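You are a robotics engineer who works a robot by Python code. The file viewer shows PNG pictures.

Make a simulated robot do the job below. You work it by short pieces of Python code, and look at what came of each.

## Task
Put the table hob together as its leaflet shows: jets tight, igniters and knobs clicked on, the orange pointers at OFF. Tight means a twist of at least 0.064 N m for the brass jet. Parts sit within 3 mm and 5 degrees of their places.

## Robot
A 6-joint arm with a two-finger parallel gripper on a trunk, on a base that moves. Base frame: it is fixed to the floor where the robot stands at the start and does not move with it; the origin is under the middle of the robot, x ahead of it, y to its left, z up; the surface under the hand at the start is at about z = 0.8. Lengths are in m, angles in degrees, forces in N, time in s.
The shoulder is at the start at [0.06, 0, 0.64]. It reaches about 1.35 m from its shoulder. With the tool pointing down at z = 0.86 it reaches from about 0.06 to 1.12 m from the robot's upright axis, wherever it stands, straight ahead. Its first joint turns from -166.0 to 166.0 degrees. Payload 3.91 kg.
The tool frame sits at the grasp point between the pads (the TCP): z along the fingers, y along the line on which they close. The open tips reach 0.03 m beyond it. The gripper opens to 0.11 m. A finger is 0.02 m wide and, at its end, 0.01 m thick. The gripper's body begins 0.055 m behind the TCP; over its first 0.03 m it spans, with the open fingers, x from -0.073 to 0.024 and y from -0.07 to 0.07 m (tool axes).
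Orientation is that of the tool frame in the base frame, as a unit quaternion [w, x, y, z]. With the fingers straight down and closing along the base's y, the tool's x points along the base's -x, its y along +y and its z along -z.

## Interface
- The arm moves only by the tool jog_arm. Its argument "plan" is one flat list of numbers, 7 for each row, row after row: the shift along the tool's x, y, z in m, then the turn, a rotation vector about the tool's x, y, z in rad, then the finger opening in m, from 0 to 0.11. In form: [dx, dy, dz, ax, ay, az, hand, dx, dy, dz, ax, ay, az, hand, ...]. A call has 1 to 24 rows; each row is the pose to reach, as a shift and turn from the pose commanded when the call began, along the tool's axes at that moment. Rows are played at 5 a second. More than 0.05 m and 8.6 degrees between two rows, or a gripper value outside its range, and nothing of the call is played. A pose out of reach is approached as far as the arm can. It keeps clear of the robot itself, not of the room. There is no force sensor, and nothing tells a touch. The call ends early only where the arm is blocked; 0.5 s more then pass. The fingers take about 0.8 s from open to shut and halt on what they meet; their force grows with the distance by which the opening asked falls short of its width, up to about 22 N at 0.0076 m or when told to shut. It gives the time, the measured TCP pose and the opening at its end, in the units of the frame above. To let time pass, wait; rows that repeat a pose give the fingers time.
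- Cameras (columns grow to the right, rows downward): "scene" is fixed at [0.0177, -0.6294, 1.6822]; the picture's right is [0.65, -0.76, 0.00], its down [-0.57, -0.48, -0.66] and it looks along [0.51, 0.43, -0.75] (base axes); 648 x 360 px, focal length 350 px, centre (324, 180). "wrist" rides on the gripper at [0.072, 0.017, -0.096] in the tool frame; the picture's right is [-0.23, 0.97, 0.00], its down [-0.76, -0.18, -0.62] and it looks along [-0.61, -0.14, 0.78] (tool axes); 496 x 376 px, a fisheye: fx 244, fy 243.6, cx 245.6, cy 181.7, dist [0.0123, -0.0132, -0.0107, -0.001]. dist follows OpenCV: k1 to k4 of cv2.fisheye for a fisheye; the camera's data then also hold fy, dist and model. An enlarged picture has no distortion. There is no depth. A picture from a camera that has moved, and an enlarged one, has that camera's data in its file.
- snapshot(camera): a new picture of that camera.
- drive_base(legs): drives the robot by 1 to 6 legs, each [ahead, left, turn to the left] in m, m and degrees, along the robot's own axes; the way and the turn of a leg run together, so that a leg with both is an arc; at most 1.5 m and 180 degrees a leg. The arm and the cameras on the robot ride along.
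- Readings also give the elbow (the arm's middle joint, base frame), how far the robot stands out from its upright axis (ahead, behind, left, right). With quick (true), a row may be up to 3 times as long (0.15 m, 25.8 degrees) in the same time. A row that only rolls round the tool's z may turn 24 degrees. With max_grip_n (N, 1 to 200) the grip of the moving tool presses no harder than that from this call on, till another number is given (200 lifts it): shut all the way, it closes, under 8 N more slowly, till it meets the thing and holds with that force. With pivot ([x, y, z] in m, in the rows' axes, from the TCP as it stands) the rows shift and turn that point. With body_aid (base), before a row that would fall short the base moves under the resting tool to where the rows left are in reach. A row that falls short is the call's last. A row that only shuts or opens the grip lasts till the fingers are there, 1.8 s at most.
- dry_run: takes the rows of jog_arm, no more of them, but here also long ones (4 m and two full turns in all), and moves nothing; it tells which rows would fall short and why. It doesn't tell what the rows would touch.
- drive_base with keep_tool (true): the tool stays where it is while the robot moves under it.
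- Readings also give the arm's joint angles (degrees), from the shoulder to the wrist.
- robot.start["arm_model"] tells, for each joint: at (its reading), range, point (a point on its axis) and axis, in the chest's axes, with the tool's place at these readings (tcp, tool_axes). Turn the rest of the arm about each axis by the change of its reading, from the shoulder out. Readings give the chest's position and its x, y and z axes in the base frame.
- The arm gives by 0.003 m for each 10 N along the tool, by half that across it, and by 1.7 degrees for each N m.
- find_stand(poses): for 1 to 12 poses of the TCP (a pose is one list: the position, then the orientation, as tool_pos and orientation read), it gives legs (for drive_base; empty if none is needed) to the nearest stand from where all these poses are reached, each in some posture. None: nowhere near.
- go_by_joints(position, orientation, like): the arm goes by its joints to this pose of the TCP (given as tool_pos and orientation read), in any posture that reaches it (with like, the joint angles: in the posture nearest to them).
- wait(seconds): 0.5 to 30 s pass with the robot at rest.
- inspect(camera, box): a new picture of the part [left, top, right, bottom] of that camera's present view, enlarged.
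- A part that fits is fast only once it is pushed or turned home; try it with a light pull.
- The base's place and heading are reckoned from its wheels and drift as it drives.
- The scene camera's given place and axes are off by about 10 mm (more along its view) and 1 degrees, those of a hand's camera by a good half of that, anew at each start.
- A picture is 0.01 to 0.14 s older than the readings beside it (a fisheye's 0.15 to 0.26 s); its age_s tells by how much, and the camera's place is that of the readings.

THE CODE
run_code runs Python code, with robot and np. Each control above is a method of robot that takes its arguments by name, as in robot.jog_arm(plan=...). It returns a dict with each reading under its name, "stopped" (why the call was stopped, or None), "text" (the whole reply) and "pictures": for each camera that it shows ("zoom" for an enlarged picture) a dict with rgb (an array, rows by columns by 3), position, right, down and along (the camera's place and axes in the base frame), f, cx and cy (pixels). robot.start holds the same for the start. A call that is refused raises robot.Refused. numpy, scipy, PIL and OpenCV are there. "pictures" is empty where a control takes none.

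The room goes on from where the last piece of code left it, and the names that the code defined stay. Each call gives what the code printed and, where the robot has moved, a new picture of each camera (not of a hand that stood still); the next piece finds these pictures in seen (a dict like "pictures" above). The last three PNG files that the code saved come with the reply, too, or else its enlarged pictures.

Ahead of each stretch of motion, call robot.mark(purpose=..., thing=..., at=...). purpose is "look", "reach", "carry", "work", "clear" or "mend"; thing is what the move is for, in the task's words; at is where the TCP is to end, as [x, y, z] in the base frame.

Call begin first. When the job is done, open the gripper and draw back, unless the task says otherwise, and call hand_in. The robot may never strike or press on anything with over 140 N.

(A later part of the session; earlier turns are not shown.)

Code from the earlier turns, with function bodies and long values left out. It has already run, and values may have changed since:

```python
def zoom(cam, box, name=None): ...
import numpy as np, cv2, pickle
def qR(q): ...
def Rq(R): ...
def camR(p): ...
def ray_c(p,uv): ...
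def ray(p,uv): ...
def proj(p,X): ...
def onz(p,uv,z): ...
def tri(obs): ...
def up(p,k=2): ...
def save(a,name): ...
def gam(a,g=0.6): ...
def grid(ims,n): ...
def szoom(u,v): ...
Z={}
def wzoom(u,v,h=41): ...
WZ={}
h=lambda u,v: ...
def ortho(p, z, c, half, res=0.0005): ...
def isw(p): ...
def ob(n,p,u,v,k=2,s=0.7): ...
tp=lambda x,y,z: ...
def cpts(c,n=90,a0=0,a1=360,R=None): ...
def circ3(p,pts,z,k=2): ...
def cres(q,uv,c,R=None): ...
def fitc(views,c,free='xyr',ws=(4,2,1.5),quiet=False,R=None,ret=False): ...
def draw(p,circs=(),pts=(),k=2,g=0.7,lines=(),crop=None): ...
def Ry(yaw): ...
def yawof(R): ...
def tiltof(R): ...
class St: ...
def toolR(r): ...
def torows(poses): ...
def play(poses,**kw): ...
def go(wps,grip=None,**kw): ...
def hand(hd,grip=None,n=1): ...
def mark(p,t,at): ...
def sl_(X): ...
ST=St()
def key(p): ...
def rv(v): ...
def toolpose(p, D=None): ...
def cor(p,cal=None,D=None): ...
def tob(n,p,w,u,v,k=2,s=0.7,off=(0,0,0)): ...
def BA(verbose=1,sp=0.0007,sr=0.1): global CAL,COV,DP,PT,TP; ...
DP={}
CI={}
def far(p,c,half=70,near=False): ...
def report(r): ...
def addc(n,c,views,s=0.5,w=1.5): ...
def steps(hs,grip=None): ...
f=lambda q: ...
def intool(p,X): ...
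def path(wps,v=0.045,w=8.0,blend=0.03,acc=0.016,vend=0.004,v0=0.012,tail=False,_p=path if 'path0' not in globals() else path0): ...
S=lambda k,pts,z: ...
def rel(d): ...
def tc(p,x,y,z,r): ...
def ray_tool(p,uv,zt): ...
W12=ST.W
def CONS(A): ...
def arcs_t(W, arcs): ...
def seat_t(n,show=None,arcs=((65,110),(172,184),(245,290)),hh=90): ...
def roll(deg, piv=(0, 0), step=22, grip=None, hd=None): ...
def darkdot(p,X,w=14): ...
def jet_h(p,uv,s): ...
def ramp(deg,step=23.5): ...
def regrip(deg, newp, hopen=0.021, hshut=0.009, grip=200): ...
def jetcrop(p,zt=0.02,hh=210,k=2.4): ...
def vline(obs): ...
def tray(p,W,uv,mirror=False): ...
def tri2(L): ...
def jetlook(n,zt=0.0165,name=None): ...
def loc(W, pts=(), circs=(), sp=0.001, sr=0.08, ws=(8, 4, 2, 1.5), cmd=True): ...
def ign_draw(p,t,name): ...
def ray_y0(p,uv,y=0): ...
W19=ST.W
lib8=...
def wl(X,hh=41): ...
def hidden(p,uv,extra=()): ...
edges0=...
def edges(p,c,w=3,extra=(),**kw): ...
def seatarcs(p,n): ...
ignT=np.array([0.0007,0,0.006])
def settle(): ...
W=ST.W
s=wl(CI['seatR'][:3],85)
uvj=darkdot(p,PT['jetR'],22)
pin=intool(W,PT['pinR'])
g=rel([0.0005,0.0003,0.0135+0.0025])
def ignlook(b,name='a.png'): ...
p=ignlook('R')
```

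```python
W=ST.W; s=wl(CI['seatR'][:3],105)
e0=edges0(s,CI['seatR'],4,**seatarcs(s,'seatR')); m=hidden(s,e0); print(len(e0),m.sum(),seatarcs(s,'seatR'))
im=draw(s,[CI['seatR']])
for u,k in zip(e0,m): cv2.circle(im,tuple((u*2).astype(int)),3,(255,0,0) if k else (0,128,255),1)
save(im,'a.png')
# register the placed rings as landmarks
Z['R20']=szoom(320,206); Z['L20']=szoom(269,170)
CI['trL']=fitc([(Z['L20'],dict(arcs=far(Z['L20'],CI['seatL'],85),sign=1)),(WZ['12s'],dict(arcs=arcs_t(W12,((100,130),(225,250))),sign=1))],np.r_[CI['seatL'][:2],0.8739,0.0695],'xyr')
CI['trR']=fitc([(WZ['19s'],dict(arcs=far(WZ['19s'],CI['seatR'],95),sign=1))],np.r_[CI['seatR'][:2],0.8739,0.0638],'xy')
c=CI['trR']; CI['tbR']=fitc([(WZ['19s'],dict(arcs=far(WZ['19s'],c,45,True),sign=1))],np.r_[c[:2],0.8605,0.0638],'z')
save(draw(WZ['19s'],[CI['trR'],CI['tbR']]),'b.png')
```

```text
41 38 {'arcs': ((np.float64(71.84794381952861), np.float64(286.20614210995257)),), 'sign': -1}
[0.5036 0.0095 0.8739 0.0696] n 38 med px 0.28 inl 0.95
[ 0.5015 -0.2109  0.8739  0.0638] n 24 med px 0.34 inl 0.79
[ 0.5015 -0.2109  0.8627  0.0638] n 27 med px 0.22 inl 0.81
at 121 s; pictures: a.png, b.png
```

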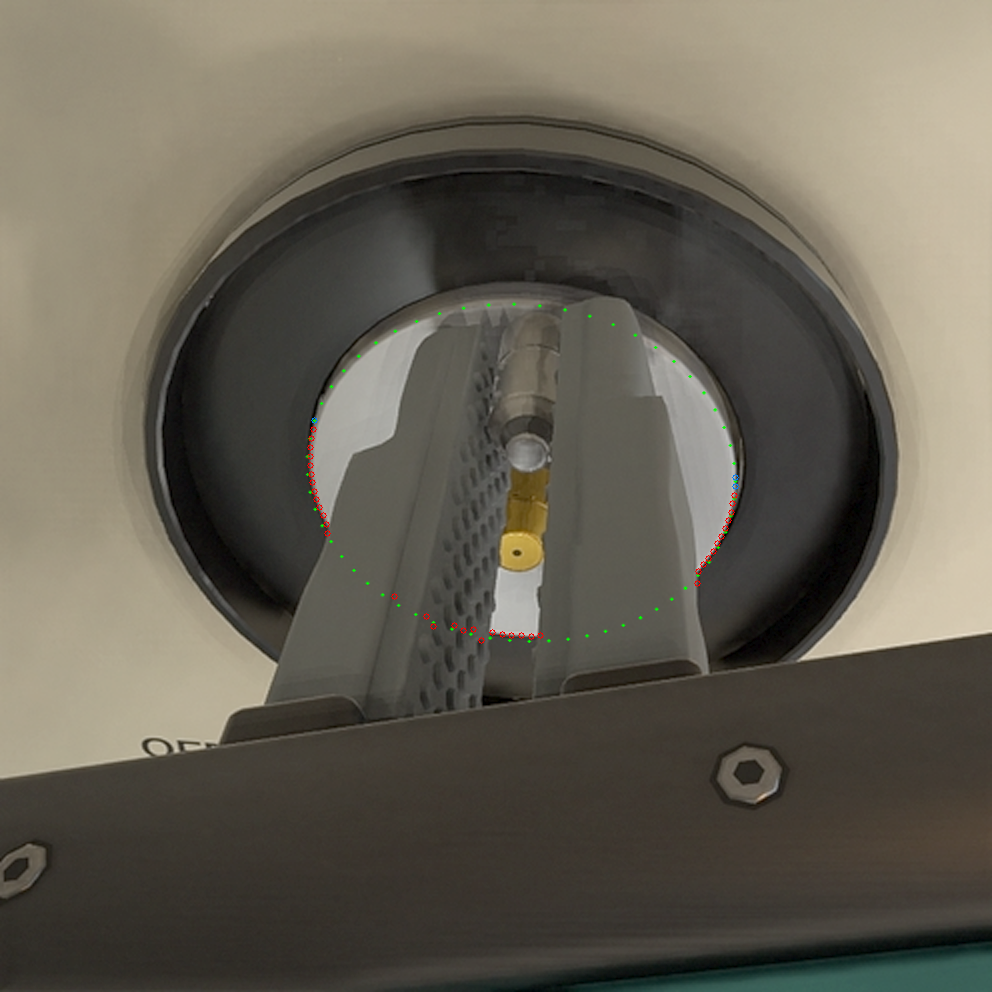

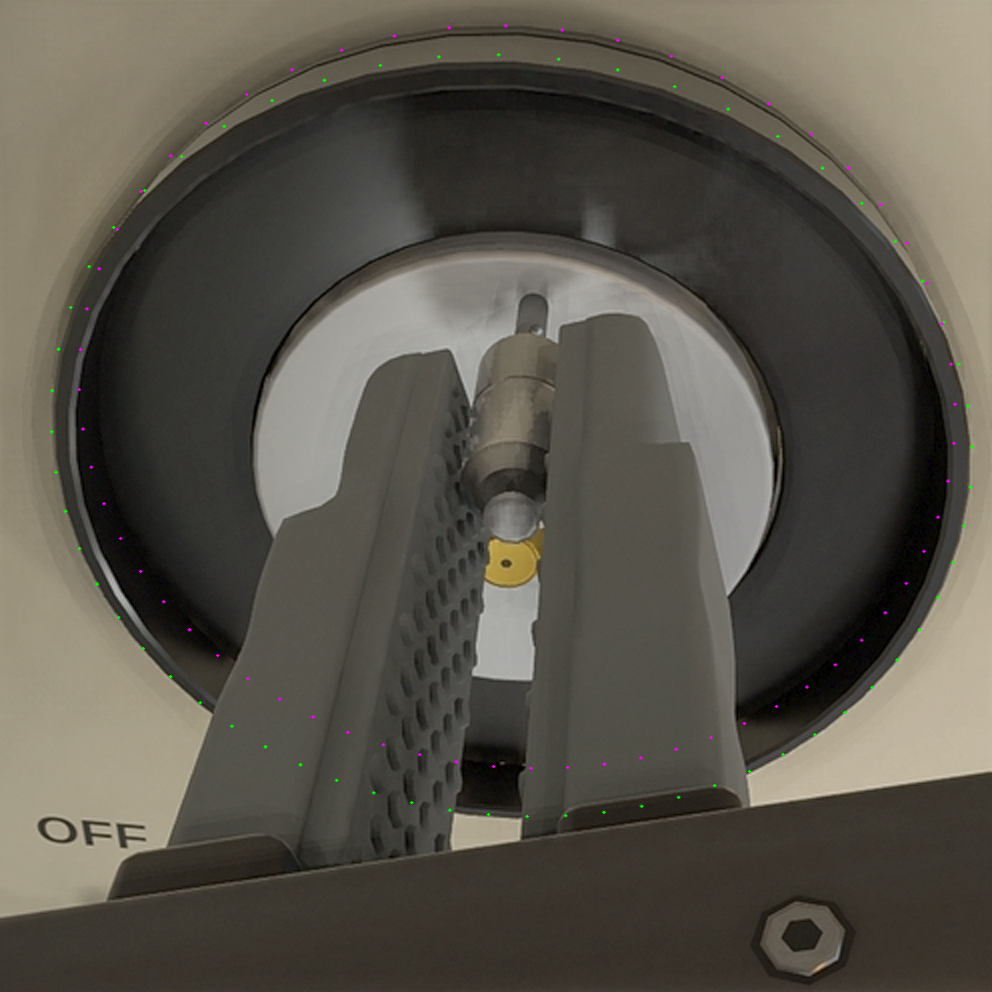

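```python
def ray_x(p,uv,x):
    T,R=toolpose(p); q=cor(p); o=R.T@(q['position']-T); d=ray(q,np.array(uv)/2)[0]@R
    return o+d*(x-o[0])/d[0]
for uv in ((352,453),(662,397),(625,305),(425,343),(640,396),(395,437),(697,570),(268,700)): print(uv,ray_x(s,uv,0.0096),ray_x(s,uv,-0.0096))
src=open('lib8.py').read().replace("((0.0135,0.0,0.0315),(0.021,-0.06,0.013))","((0.0112,0.0,0.0308),(0.0155,-0.06,0.0085))").replace("s*(w-0.001)","s*(w-0.0003)").replace("[-.0115,ys[0],z0],[.0115,ys[1],z1]","[-.0105,ys[0],z0],[.0105,ys[1],z1]")
open('lib8.py','w').write(src); exec(src)
p=wl(tc(W,0,0,0.02,0)[:3]); uvj=darkdot(p,PT['jetR'],14); print(uvj*2)
loc(W,[(p,uvj,PT['jetR'],0.00012)],[(s,CI['seatR'],seatarcs(s,'seatR'))],ws=(6,4,2,1.5))
print('pin in tool',intool(W,PT['pinR']),'seat top z_t %.4f'%intool(W,np.r_[PT['pinR'][:2],0.8675])[2])
save(draw(s,[CI['seatR']],[PT['jetR']]),'a.png')
```

```text
(352, 453) [ 0.0096 -0.0206  0.0012] [-0.0096 -0.035   0.0312]
(662, 397) [0.0096 0.0201 0.0004] [-0.0096  0.0177  0.0303]
(625, 305) [0.0096 0.0158 0.0262] [-0.0096  0.0122  0.0637]
(425, 343) [ 0.0096 -0.0147  0.0272] [-0.0096 -0.0274  0.065 ]
(640, 396) [0.0096 0.0174 0.0016] [-0.0096  0.0142  0.0318]
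(395, 437) [ 0.0096 -0.015   0.003 ] [-0.0096 -0.0278  0.0336]
(697, 570) [ 0.0096  0.0221 -0.0311] [-0.0096  0.0204 -0.0105]
(268, 700) [ 0.0096 -0.0203 -0.0393] [-0.0096 -0.0346 -0.0212]
[457.32   938.4906]
loc: actual-cmd mm [-0.    0.54  2.72] corr rot [ 0.01 -0.    0.04] cost 1.8 n [26]
pin in tool [0.0008 0.0003 0.0277] seat top z_t 0.0361
at 121 s; pictures: a.png
```

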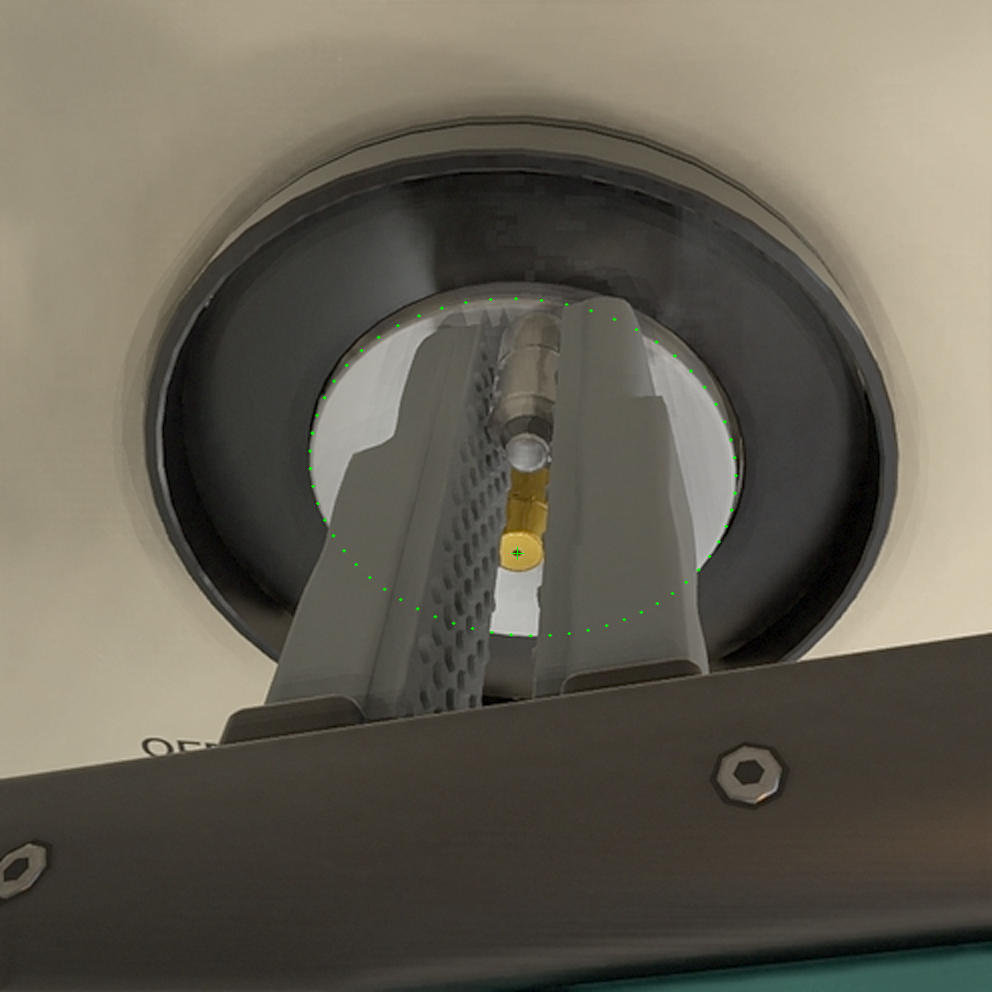

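```python
def ignlook(b,name=None):
    W=ST.W; DP[key(W)]=np.zeros(6); n='seat'+b
    s=wl(CI[n][:3],100); p=wl(tc(W,0,0,0.02,0)[:3])
    loc(W,[],[(s,CI[n],seatarcs(s,n))],ws=(12,5,2,1.5),sp=0.003)
    uvj=darkdot(p,PT['jet'+b],14)
    if np.linalg.norm(uvj-proj(cor(p),PT['jet'+b])[0])<10: loc(W,[(p,uvj,PT['jet'+b],0.00012)],[(s,CI[n],seatarcs(s,n))],ws=(3,2,1.5),sp=0.003) if 0 else loc(W,[(p,uvj,PT['jet'+b],0.00012)],[(s,CI[n],seatarcs(s,n))],ws=(12,5,2,1.5),sp=0.003)
    print('jet px',uvj*2,'pin in tool',intool(W,PT['pin'+b]),'seat top z_t %.4f'%intool(W,np.r_[PT['pin'+b][:2],0.8675])[2])
    return draw(p,[np.r_[PT['pin'+b][:2],0.8675+0.0003,0.0059],tc(p,*(ignT+[0,0,0.0295]),0.0059),tc(p,*ignT,0.0028)],[PT['jet'+b]])[:,280:700]
zn=ST.cp[2]+0.0027
go([(ST.cp-[0,0,0.0025],)],v=0.0015,v0=0.001,vend=0.0006,tail=True)
a=ignlook('R')
go([(np.r_[ST.cp[:2],zn+0.0012],)],v=0.003,v0=0.002,vend=0.0004,tail=True); settle()
b=ignlook('R')
save(np.hstack([a,b]),'a.png')
```

```text
t 121.8 cam-pos [ 0.5302 -0.2106  0.903 ] -cmd [-0.5  0.8  4.6] read-cmd [-2.2  1.9  5.7] yaw -160.14 rot err [ 0.01  0.03 -0.14] w 0.011 j7 136.0 stopped None
loc: actual-cmd mm [0.06 0.61 5.18] corr rot [0.03 0.01 0.04] cost 1.1 n [26]
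loc: actual-cmd mm [0.01 0.59 5.19] corr rot [ 0.04 -0.    0.04] cost 1.3 n [26]
jet px [457.8605 938.9873] pin in tool [0.0008 0.0003 0.0277] seat top z_t 0.0361
t 122.9 cam-pos [ 0.5303 -0.2106  0.9031] -cmd [-0.4  0.7 -1.8] read-cmd [-2.1  1.8 -0.7] yaw -160.11 rot err [ 0.17  0.15 -0.11] w 0.011 j7 135.9 stopped None
t 123.4 cam-pos [ 0.5315 -0.2121  0.9051] -cmd [ 0.9 -0.8  0.3] read-cmd [-2.1  1.8 -0.7] yaw -160.16 rot err [ 0.21  0.1  -0.16] w 0.011 j7 135.8 stopped None
loc: actual-cmd mm [ 0.08  0.52 -1.16] corr rot [-0.07 -0.03  0.05] cost 0.9 n [27]
loc: actual-cmd mm [ 0.08  0.48 -1.17] corr rot [-0.06 -0.03  0.05] cost 1.0 n [26]
jet px [456.4658 939.1722] pin in tool [0.0008 0.0002 0.0277] seat top z_t 0.0361
at 123 s; pictures: scene, wrist, a.png
```

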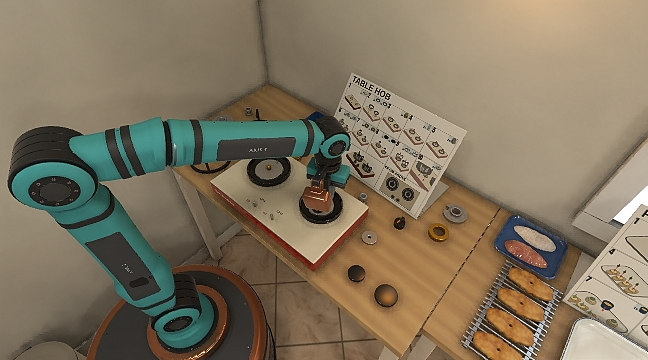

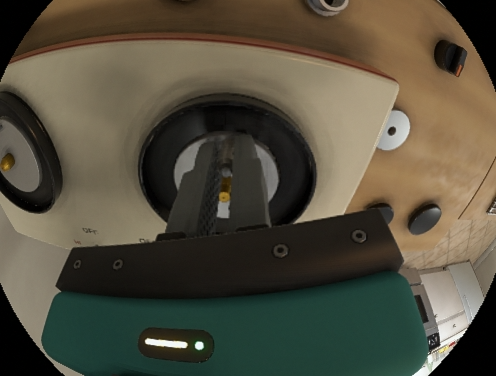

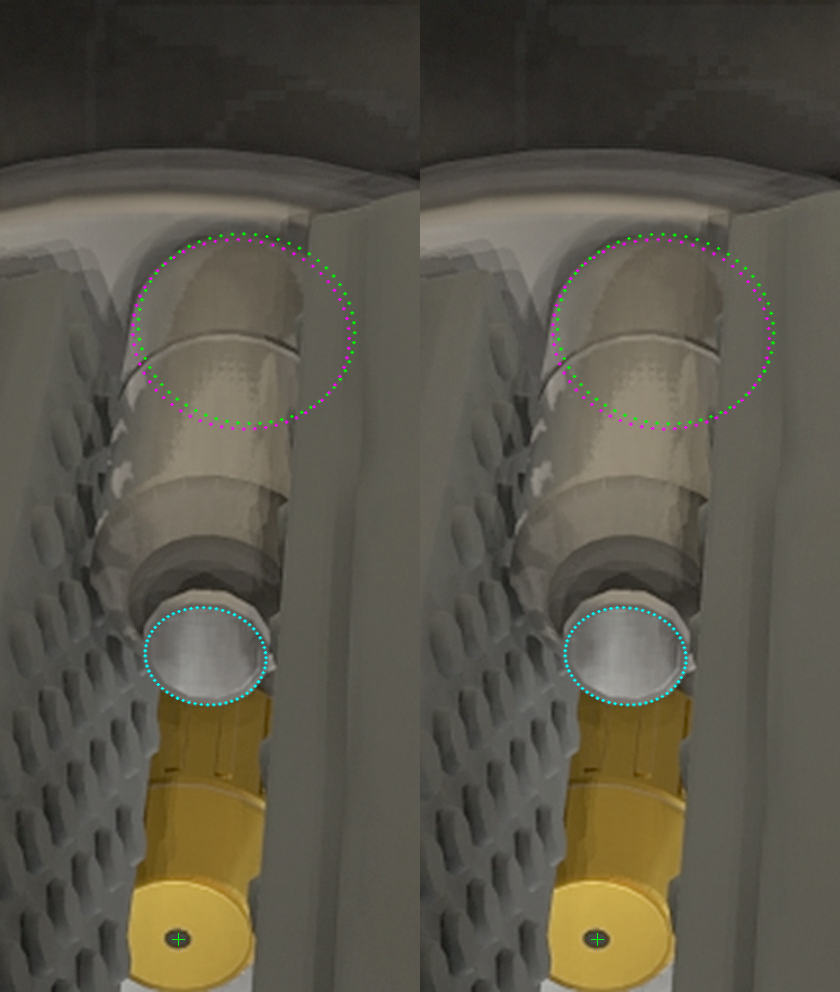

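```python
mark('clear','igniter',ST.cp+[0,0,0.05])
hand(0.024)
a=ignlook('R')
g=np.r_[PT['ign2'][:2]-[0.0004,0.0003],0.837]
mark('reach','second igniter',g)
p0=ST.cp.copy()
go([(p0+[0,0,0.052],),(g+[0,0,0.118],-100),(g+[0,0,0.031],-100)],blend=0.035,tail=True)
W21=ST.W; I=PT['ign2']
p=WZ['21i']=wl(I-[0,0,0.012]); Z['R21']=szoom(320,206)
save(draw(p,[np.r_[I,0.003],np.r_[I[:2],0.824,0.0059],np.r_[I[:2],0.80,0.0059]],[I]),'a.png')
save(np.hstack([a[:660],draw(Z['R21'],[np.r_[PT['pinR'][:2],0.8678,0.0059],np.r_[PT['studR'][:2],0.8682,0.0072]],[np.r_[PT['pinR'][:2],0.8975],PT['jetR']],k=6,crop=(PT['jetR']+[0.015,0,0],330))]),'b.png')
```

```text
t 124.0 cam-pos [ 0.5316 -0.2111  0.905 ] -cmd [1.  0.2 0.2] read-cmd [ 0.6  0.2 -1. ] yaw -160.16 rot err [-0.11 -0.13 -0.16] w 0.0241 j7 136.0 stopped None
loc: actual-cmd mm [ 0.58 -0.21 -0.76] corr rot [0.08 0.09 0.05] cost 0.2 n [16]
loc: actual-cmd mm [ 0.53 -0.25 -0.76] corr rot [0.08 0.07 0.05] cost 0.4 n [16]
jet px [443.2761 939.4434] pin in tool [ 0.0006 -0.0007  0.0281] seat top z_t 0.0366
t 128.2 cam-pos [0.7742 0.1517 0.8676] -cmd [ 0.4 -0.7 -0.4] read-cmd [-1.2 -0.4  0.3] yaw -100.03 rot err [-0.22 -0.12 -0.03] w 0.0241 j7 112.3 stopped None
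at 128 s; pictures: scene, wrist, a.png, b.png
```

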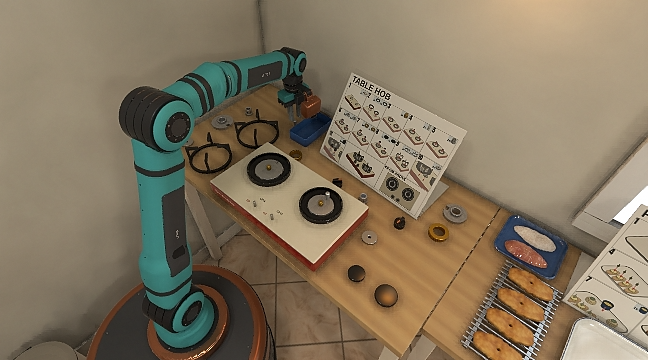

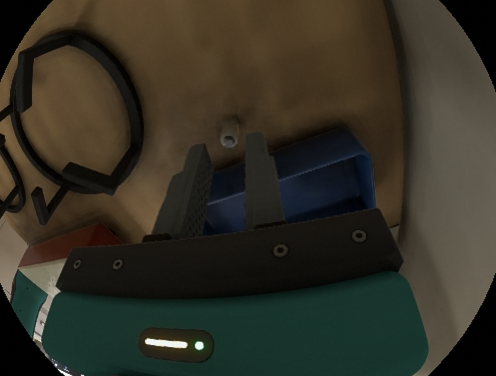

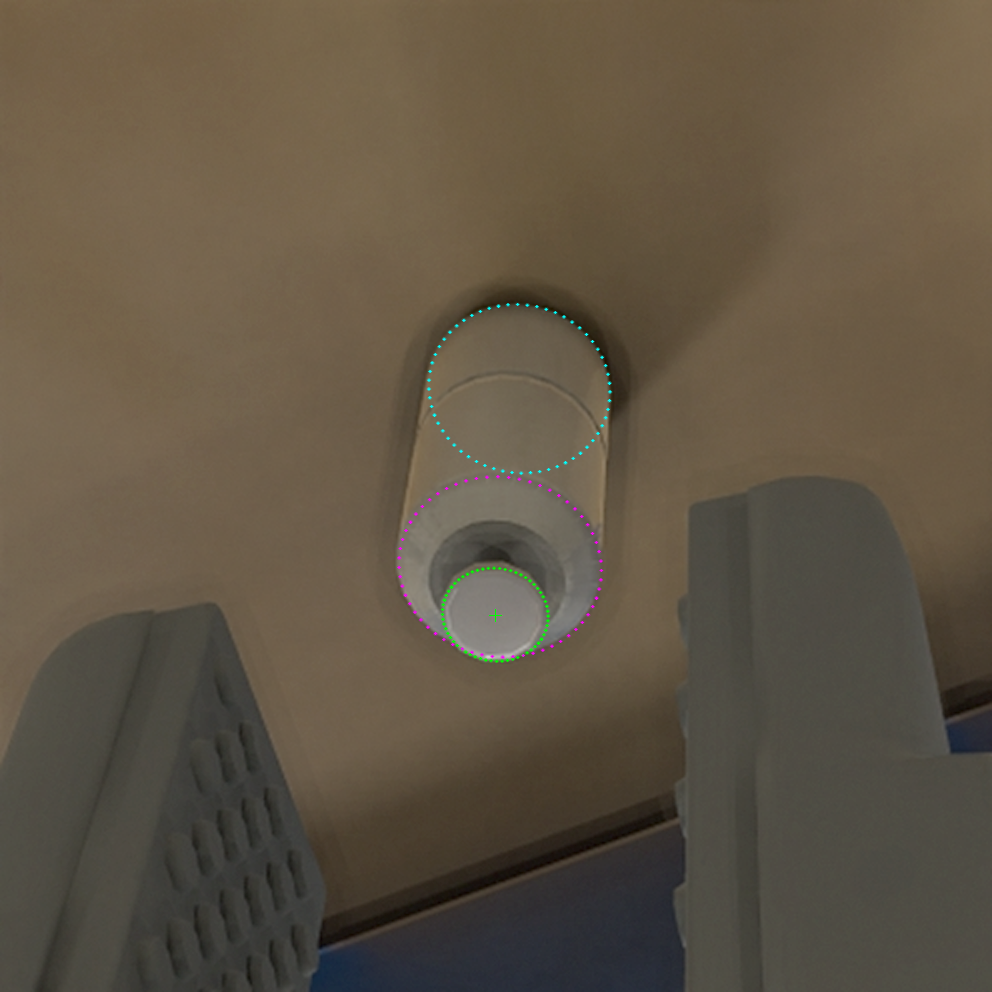

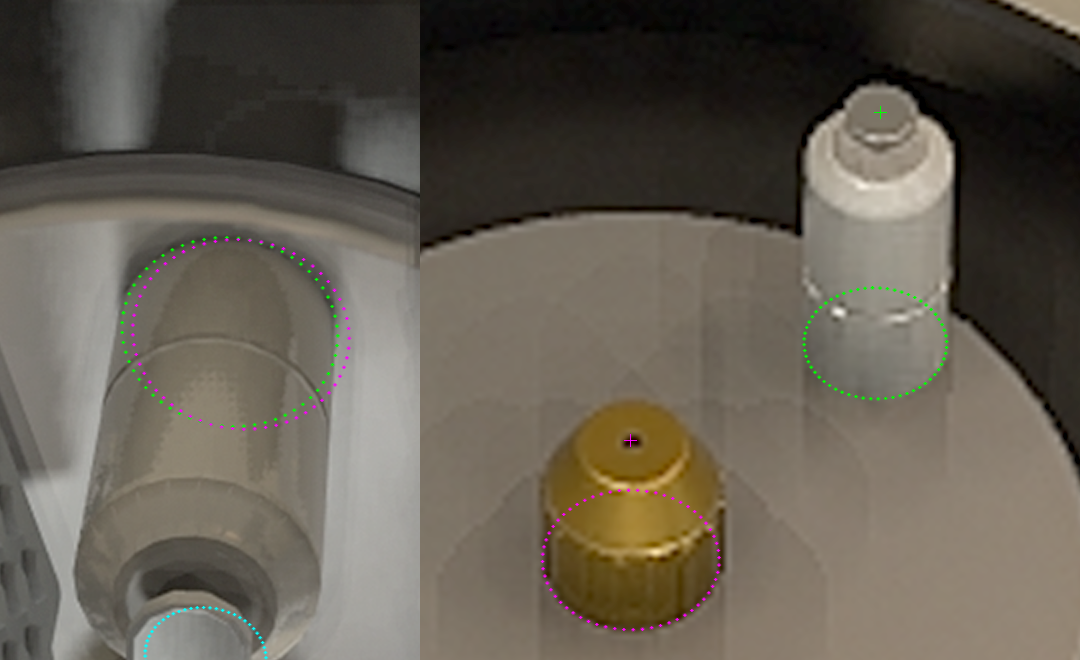

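```python
loc(W21,[(p,np.array([495,613])/2,I,0.0002)]); t=intool(W21,I); print(t)
g=rel([t[0],t[1],0]); g[2]=0.8367
go([(g+[0,0,0.021],),(g,)],v=0.014,v0=0.006,vend=0.003,blend=0.004)
steps([0.015,0.0072])
p=WZ['22i']=wl(tc(ST.W,0,0,0.02,0)[:3]); ign_draw(p,np.array([0,0,0.0065]),'a.png')
```

```text
loc: actual-cmd mm [ 0.57 -0.73 -0.02] corr rot [ 0.13  0.09 -0.01] cost 0.2 n []
[ 0.001  -0.0004  0.0386]
t 129.2 cam-pos [0.7729 0.1542 0.8377] -cmd [-0.7  0.7  1. ] read-cmd [-0.5  0.6  0. ] yaw -100.14 rot err [-0.21 -0.09 -0.14] w 0.0241 j7 112.5 stopped None
t 129.9 cam-pos [0.7731 0.154  0.8379] -cmd [-0.5  0.5  1.2] read-cmd [-0.3  0.5  0.1] yaw -100.14 rot err [-0.29  0.02 -0.14] w 0.0113 j7 112.5 stopped None
at 130 s; pictures: scene, wrist, a.png
```

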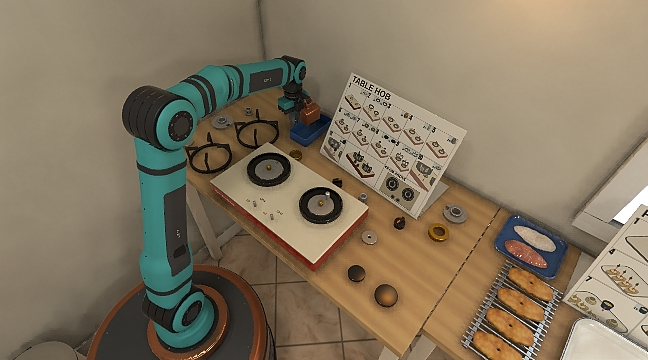

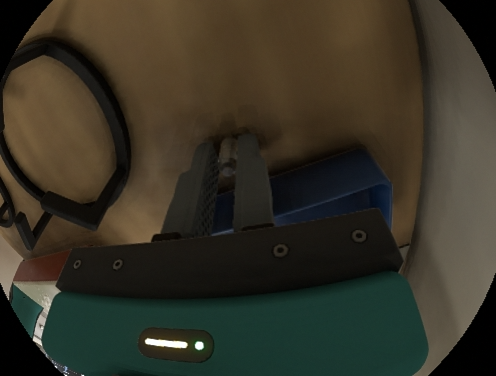

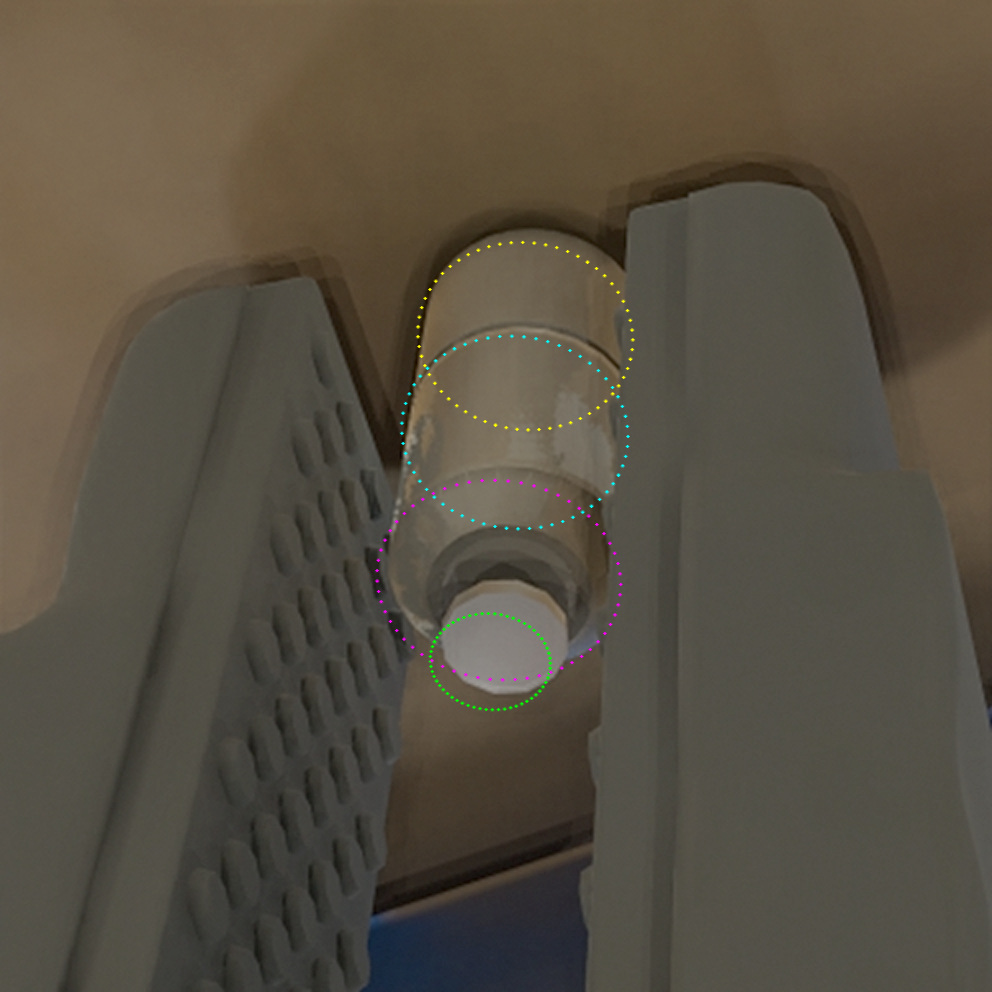

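```python
Y=-160; ignT=np.array([0.0003,0,0.0072])
tg=np.r_[PT['pinL'][:2]-(Ry(Y)@ignT)[:2]-[0.0003,0.0003],0.876+0.005+0.0372]
mark('carry','second igniter',tg-[0,0,0.0135])
p0=ST.cp.copy()
go([(p0+[0,0,0.108],),(tg+[0,0,0.028],Y),(tg,Y)],v=0.044,acc=0.013,v0=0.006); settle()
W=ST.W; DP[key(W)]=np.zeros(6)
s=wl(CI['seatL'][:3],95); p=wl(tc(W,0,0,0.028,0)[:3])
loc(W,[],[(s,CI['seatL'],seatarcs(s,'seatL'))],ws=(12,5,2,1.5),sp=0.003)
uvj=darkdot(p,PT['jetL'],14); print(uvj*2)
loc(W,[(p,uvj,PT['jetL'],0.00012)],[(s,CI['seatL'],seatarcs(s,'seatL'))],ws=(12,5,2,1.5),sp=0.003)
pin=intool(W,PT['pinL']); print('pin in tool',pin)
save(draw(p,[np.r_[PT['pinL'][:2],0.8675,0.002],tc(p,*(ignT+[0,0,0.0295]),0.0059),tc(p,*(ignT+[0,0,0.020]),0.0059),CI['seatL'],tc(p,*ignT,0.0028)],[PT['jetL']]),'a.png')
```

```text
t 134.0 cam-pos [0.5384 0.0091 0.9184] -cmd [-0.5  0.5  0.2] read-cmd [-2.2  0.8  0. ] yaw -160.08 rot err [ 0.06  0.08 -0.08] w 0.0113 j7 161.1 stopped None
t 134.5 cam-pos [0.5384 0.0091 0.9183] -cmd [-0.5  0.6  0.1] read-cmd [-2.2  0.8  0. ] yaw -160.08 rot err [ 0.08  0.08 -0.08] w 0.0113 j7 161.1 stopped None
loc: actual-cmd mm [-0.93 -0.37 -0.58] corr rot [-0.02 -0.02  0.02] cost 1.5 n [32]
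[444.8399 927.1584]
loc: actual-cmd mm [-0.98 -0.35 -0.56] corr rot [-0.02 -0.03  0.02] cost 1.2 n [30]
pin in tool [ 0.0018 -0.0001  0.0417]
at 134 s; pictures: scene, wrist, a.png
```

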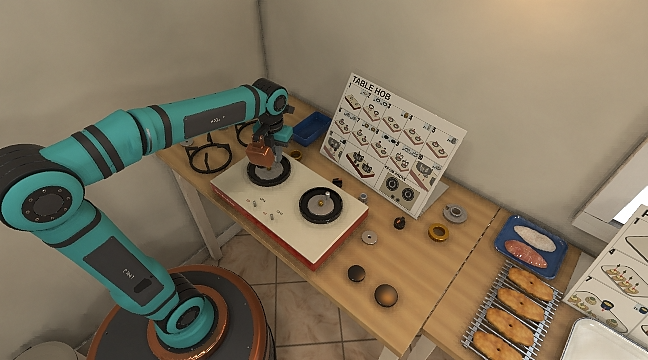

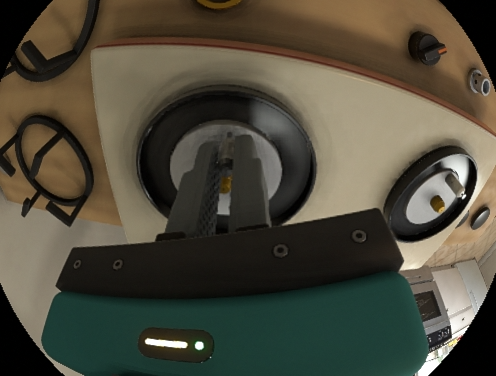

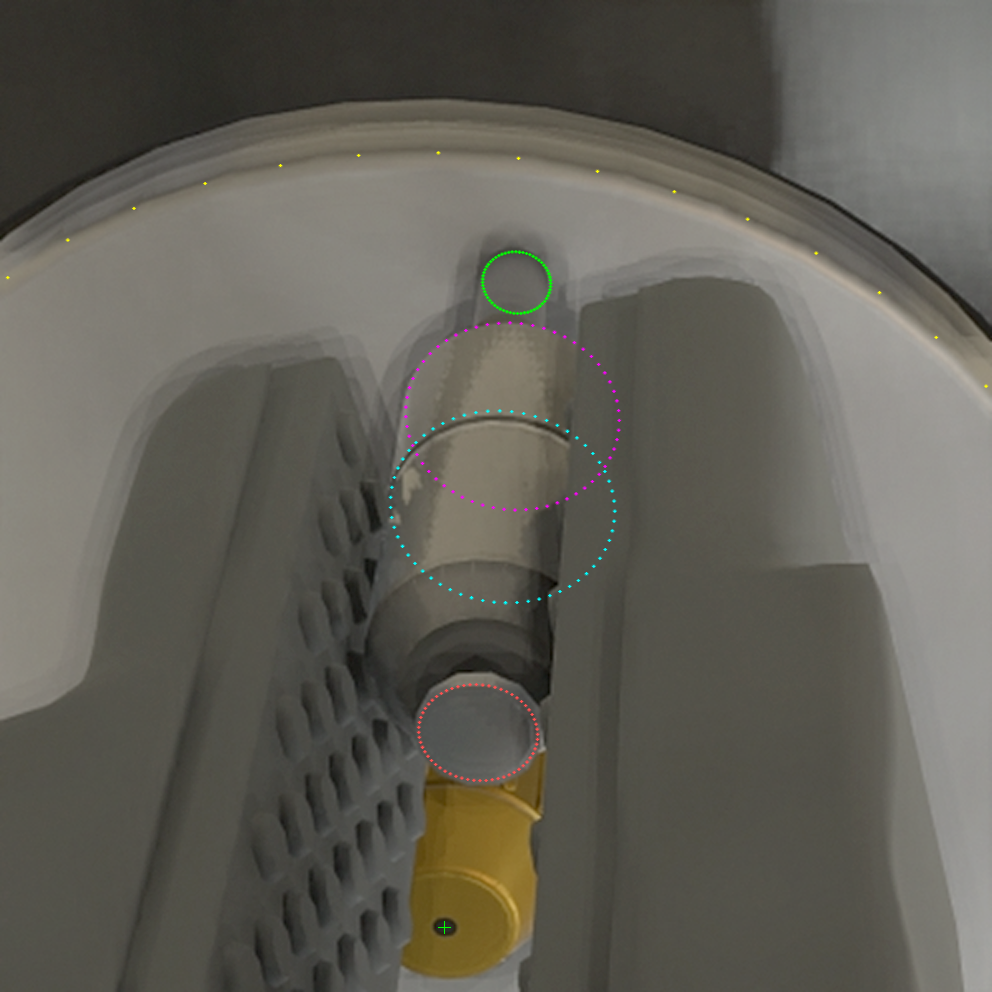

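```python
g=rel([0.0015,-0.0002,0.0130+0.0045])
mark('work','second igniter',g)
go([(g+[0,0,0.0155],None,0.004),(g,)],v=0.003,v0=0.0015,vend=0.0008,blend=0.0008,tail=True)
a=ignlook('L'); save(a,'a.png')
```

```text
t 136.1 cam-pos [0.5399 0.01   0.9037] -cmd [-0.3  0.8  3. ] read-cmd [-1.2  0.8  4.6] yaw -159.93 rot err [0.02 0.31 0.07] w 0.0112 j7 161.2 stopped None
loc: actual-cmd mm [-0.47 -0.22  4.07] corr rot [ 0.01 -0.13 -0.06] cost 0.9 n [28]
Traceback (most recent call last):
  File "code77", line 5, in <module>
    a=ignlook('L'); save(a,'a.png')
  File "code73", line 6, in ignlook
    uvj=darkdot(p,PT['jet'+b],14)
  File "code49", line 9, in darkdot
    return np.array([l+(m*xx).sum()/m.sum()+.5,t+(m*yy).sum()/m.sum()+.5])
                        ~^~~
ValueError: operands could not be broadcast together with shapes (6,29) (29,29)
at 136 s; pictures: scene, wrist, 329_zoom.png, 330_zoom.png
```

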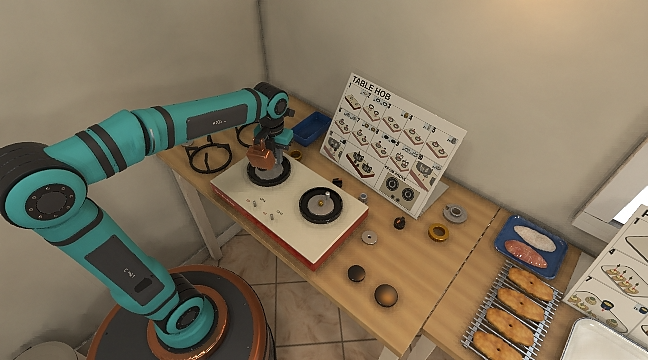

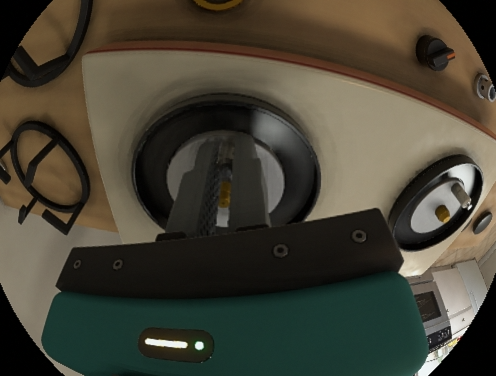

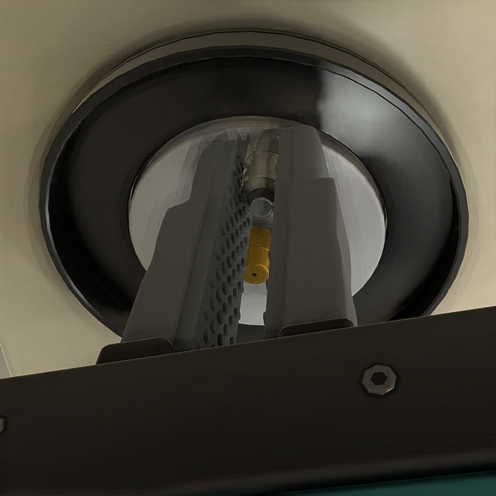

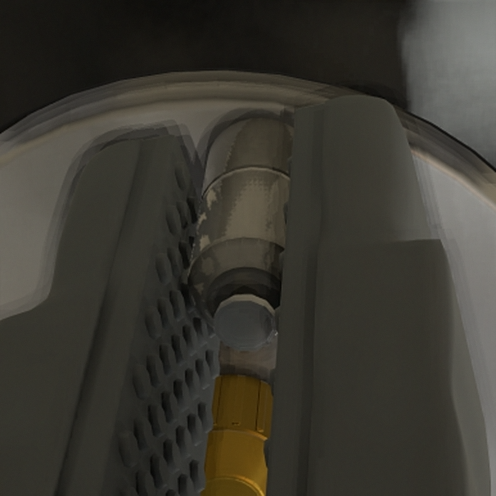

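```python
def ignlook(b):
    W=ST.W; DP[key(W)]=np.zeros(6); n='seat'+b
    s=wl(CI[n][:3],100); p=wl(tc(W,0,0,0.008,0)[:3])
    loc(W,[],[(s,CI[n],seatarcs(s,n))],ws=(12,5,2,1.5),sp=0.003)
    uvj=darkdot(p,PT['jet'+b],14)
    if np.linalg.norm(uvj-proj(cor(p),PT['jet'+b])[0])<10: loc(W,[(p,uvj,PT['jet'+b],0.00012)],[(s,CI[n],seatarcs(s,n))],ws=(12,5,2,1.5),sp=0.003)
    print('jet px',uvj*2,'pin in tool',intool(W,PT['pin'+b]),'seat top z_t %.4f'%intool(W,np.r_[PT['pin'+b][:2],0.8675])[2])
    return draw(p,[np.r_[PT['pin'+b][:2],0.8675+0.0003,0.0059],tc(p,*(ignT+[0,0,0.0295]),0.0059),tc(p,*ignT,0.0028)],[PT['jet'+b]])[:,280:700]
a=ignlook('L'); zn=toolpose(ST.W)[0][2]
if abs(zn-0.8675-0.0372)<0.0006:
    go([(np.r_[ST.cp[:2],zn+0.0005+0.0017],)],v=0.003,v0=0.002,vend=0.0004,tail=True)
    b=ignlook('L'); a=np.hstack([a,b])
save(a,'a.png')
```

```text
loc: actual-cmd mm [-0.47 -0.22  4.07] corr rot [ 0.01 -0.13 -0.06] cost 0.9 n [28]
loc: actual-cmd mm [-0.59 -0.22  4.05] corr rot [ 0.01 -0.13 -0.06] cost 1.2 n [28]
jet px [460.6555 862.9515] pin in tool [-0.0001  0.0001  0.0288] seat top z_t 0.0372
t 137.0 cam-pos [0.5386 0.0101 0.9045] -cmd [-1.6  0.9 -2.4] read-cmd [-1.   0.9 -1.6] yaw -159.91 rot err [-0.05  0.48  0.09] w 0.0112 j7 161.3 stopped None
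loc: actual-cmd mm [-0.83 -0.25 -2.44] corr rot [ 0.05 -0.22 -0.07] cost 0.9 n [28]
loc: actual-cmd mm [-0.86 -0.23 -2.46] corr rot [ 0.05 -0.21 -0.07] cost 1.0 n [28]
jet px [460.135  861.9626] pin in tool [0.0002 0.0001 0.0286] seat top z_t 0.0370
at 137 s; pictures: scene, wrist, a.png
```

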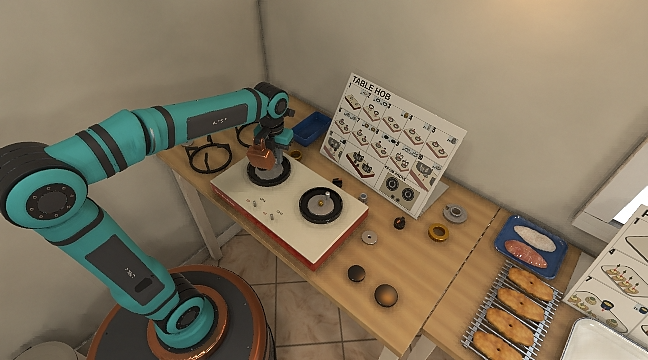

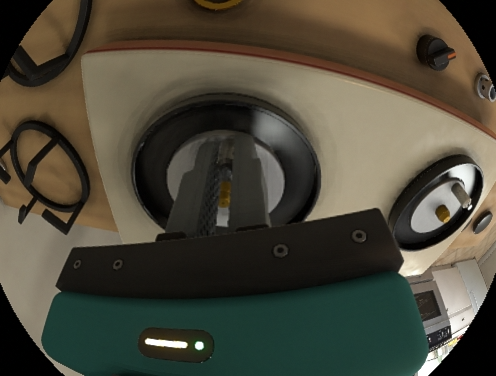

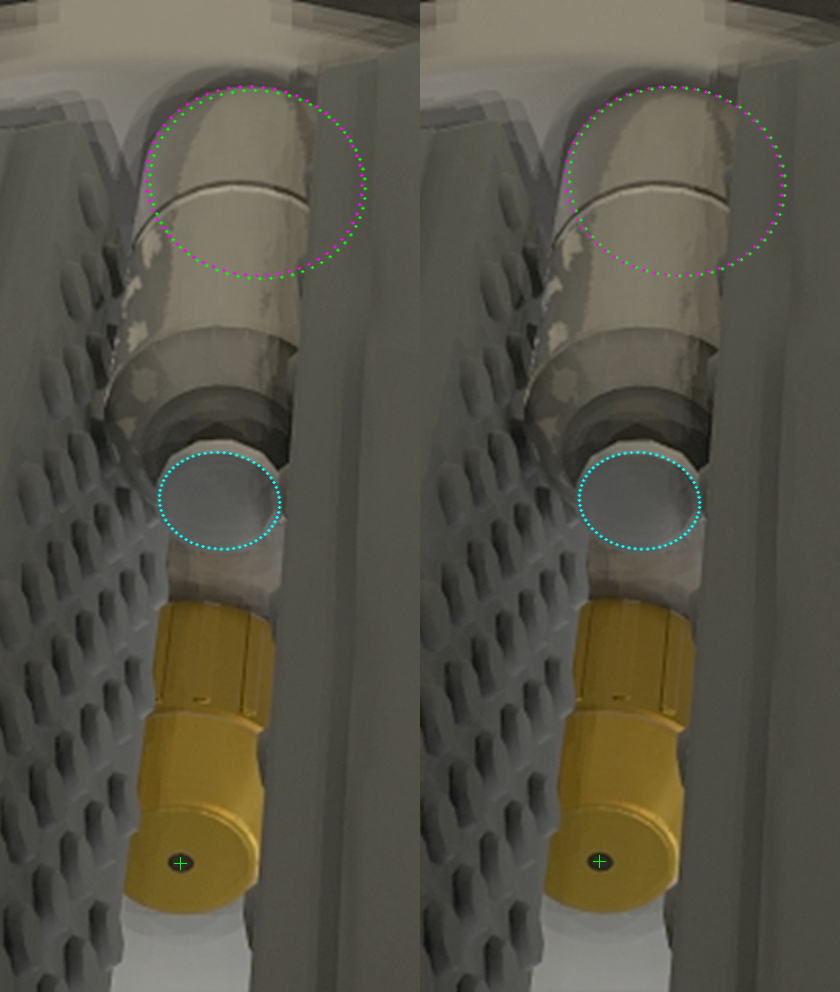

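```python
mark('clear','second igniter',ST.cp+[0,0,0.05])
hand(0.024)
g=np.r_[PT['tubeL'][:2]-[0.0002,0.0003],0.840]
mark('reach','mixing tube',g)
p0=ST.cp.copy()
go([(p0+[0,0,0.048],),(g+[0,0,0.105],-135,0.040),(g+[0,0,0.026],-135)],blend=0.035,tail=True)
W23=ST.W; I=PT['tubeL']
p=WZ['23t']=wl(I-[0,0,0.012]); WZ['23h']=wl([0.585,0.38,0.815],60)
save(draw(p,[np.r_[I,0.012],np.r_[I[:2],0.80,0.016]],[I]),'a.png'); save(draw(WZ['23h']),'b.png')
Z['L23']=szoom(269,170)
save(draw(Z['L23'],[np.r_[PT['pinL'][:2],0.8678,0.0059],np.r_[PT['studL'][:2],0.8682,0.0072]],[np.r_[PT['pinL'][:2],0.8975],PT['jetL']],k=6,crop=(PT['jetL']+[0.015,0,0],330)),'c.png')
```

```text
t 137.7 cam-pos [0.5414 0.0094 0.9058] -cmd [ 1.1  0.2 -1.1] read-cmd [ 0.6  0.2 -0.4] yaw -160.04 rot err [-0.01  0.34 -0.04] w 0.0244 j7 161.2 stopped None
t 141.7 cam-pos [0.709  0.3467 0.8665] -cmd [ 1.2 -0.4  0.5] read-cmd [ 0.3  0.5 -0.1] yaw -135.12 rot err [-0.09 -0.04 -0.12] w 0.0402 j7 163.5 stopped None
at 142 s; pictures: scene, wrist, a.png, b.png, c.png
```

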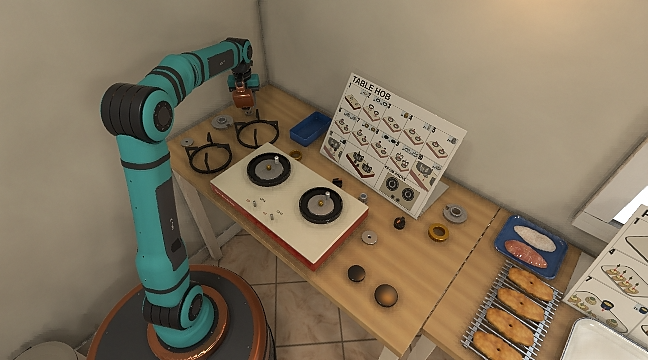

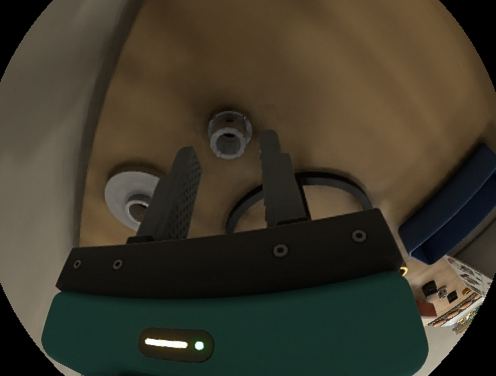

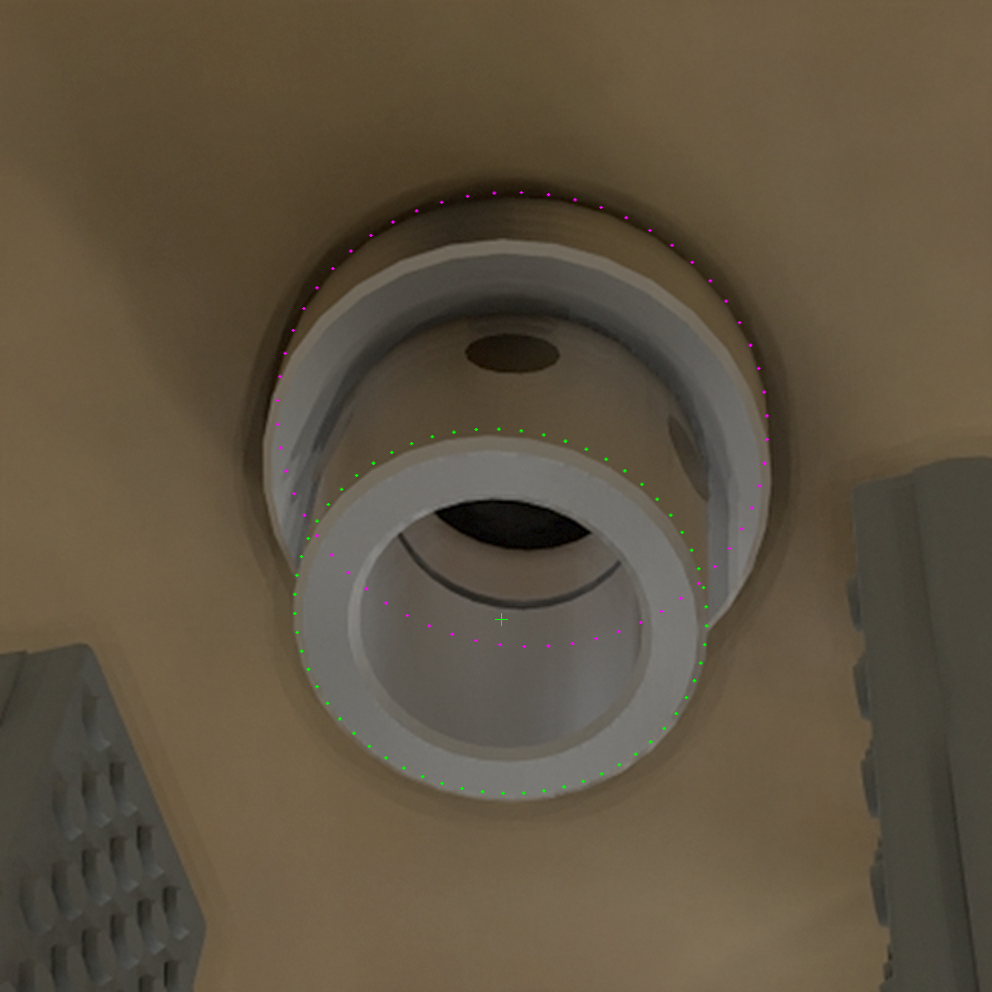

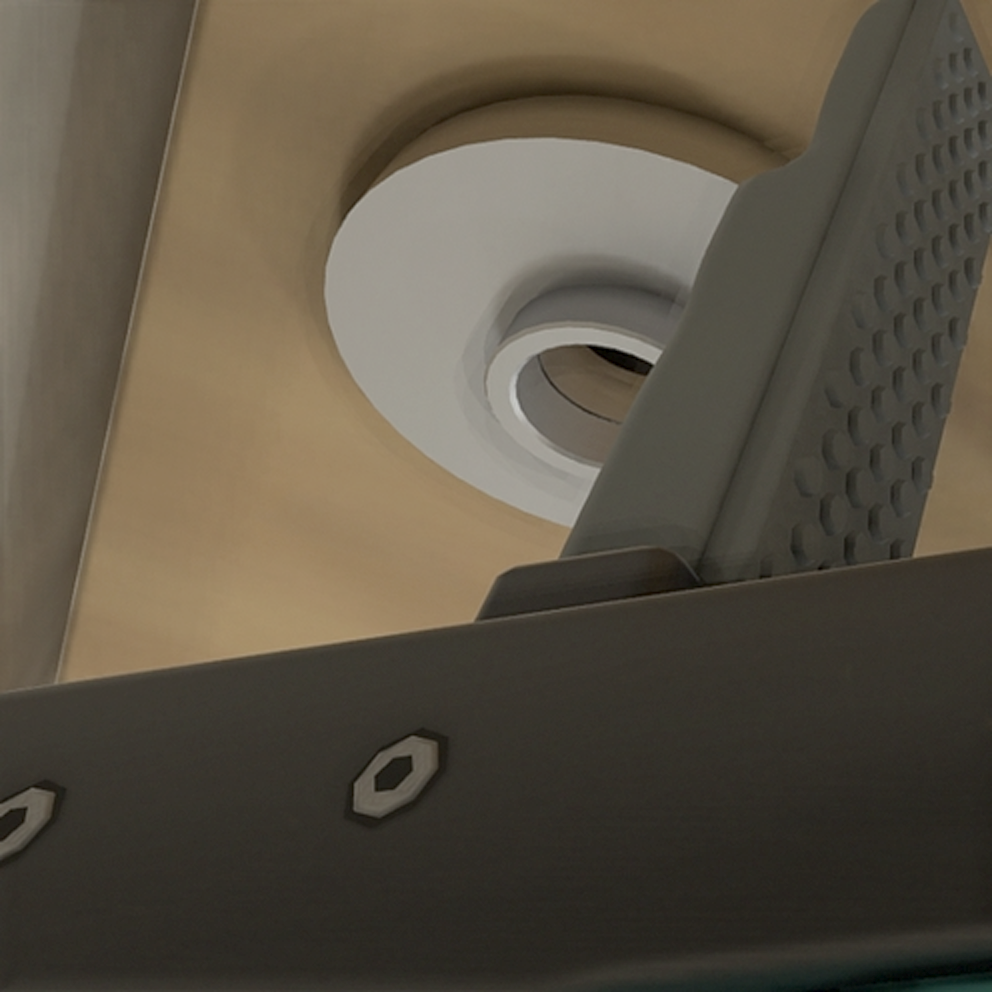

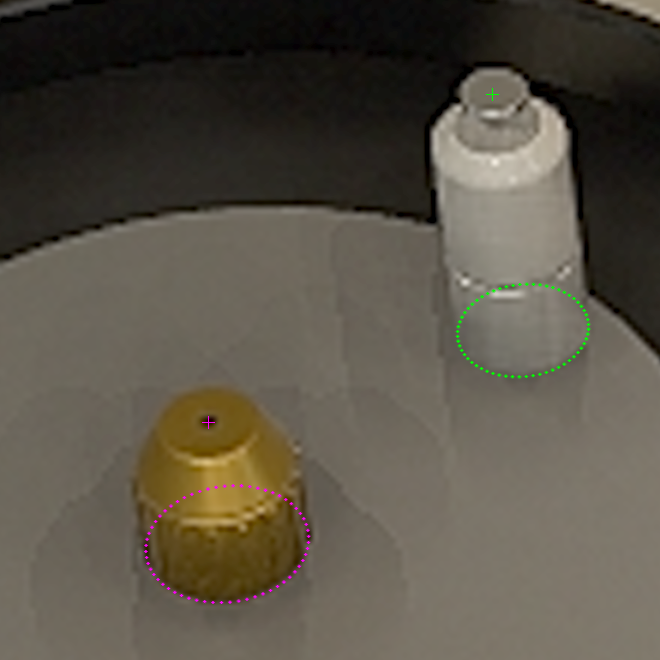

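```python
p=WZ['23t']; I=PT['tubeL']
loc(W23,[(p,np.array([500,622])/2,I,0.0003)])
to=fitc([(p,dict(arcs=far(p,I,100),sign=-1))],np.r_[I[:2],0.8247,0.012],'xyr',ws=(6,3,1.5))
ti=fitc([(p,dict(arcs=far(p,I,70,True),sign=1))],np.r_[to[:2],0.8247,0.0082],'r',ws=(6,3,1.5))
fl=fitc([(p,dict(arcs=far(p,I,80,True),sign=-1))],np.r_[to[:2],0.8062,0.016],'zr',ws=(6,3,1.5))
print(intool(W23,to))
save(draw(p,[to,ti,fl]),'a.png')
```

```text
loc: actual-cmd mm [ 1.17 -0.47  0.17] corr rot [0.07 0.04 0.04] cost 0.2 n []
[0.7078 0.3472 0.8247 0.0121] n 64 med px 0.21 inl 0.92
[0.7078 0.3472 0.8247 0.0081] n 45 med px 0.27 inl 1.00
[0.7078 0.3472 0.8069 0.0161] n 53 med px 0.22 inl 0.98
[-0.0005 -0.0013  0.0415]
at 142 s; pictures: a.png
```

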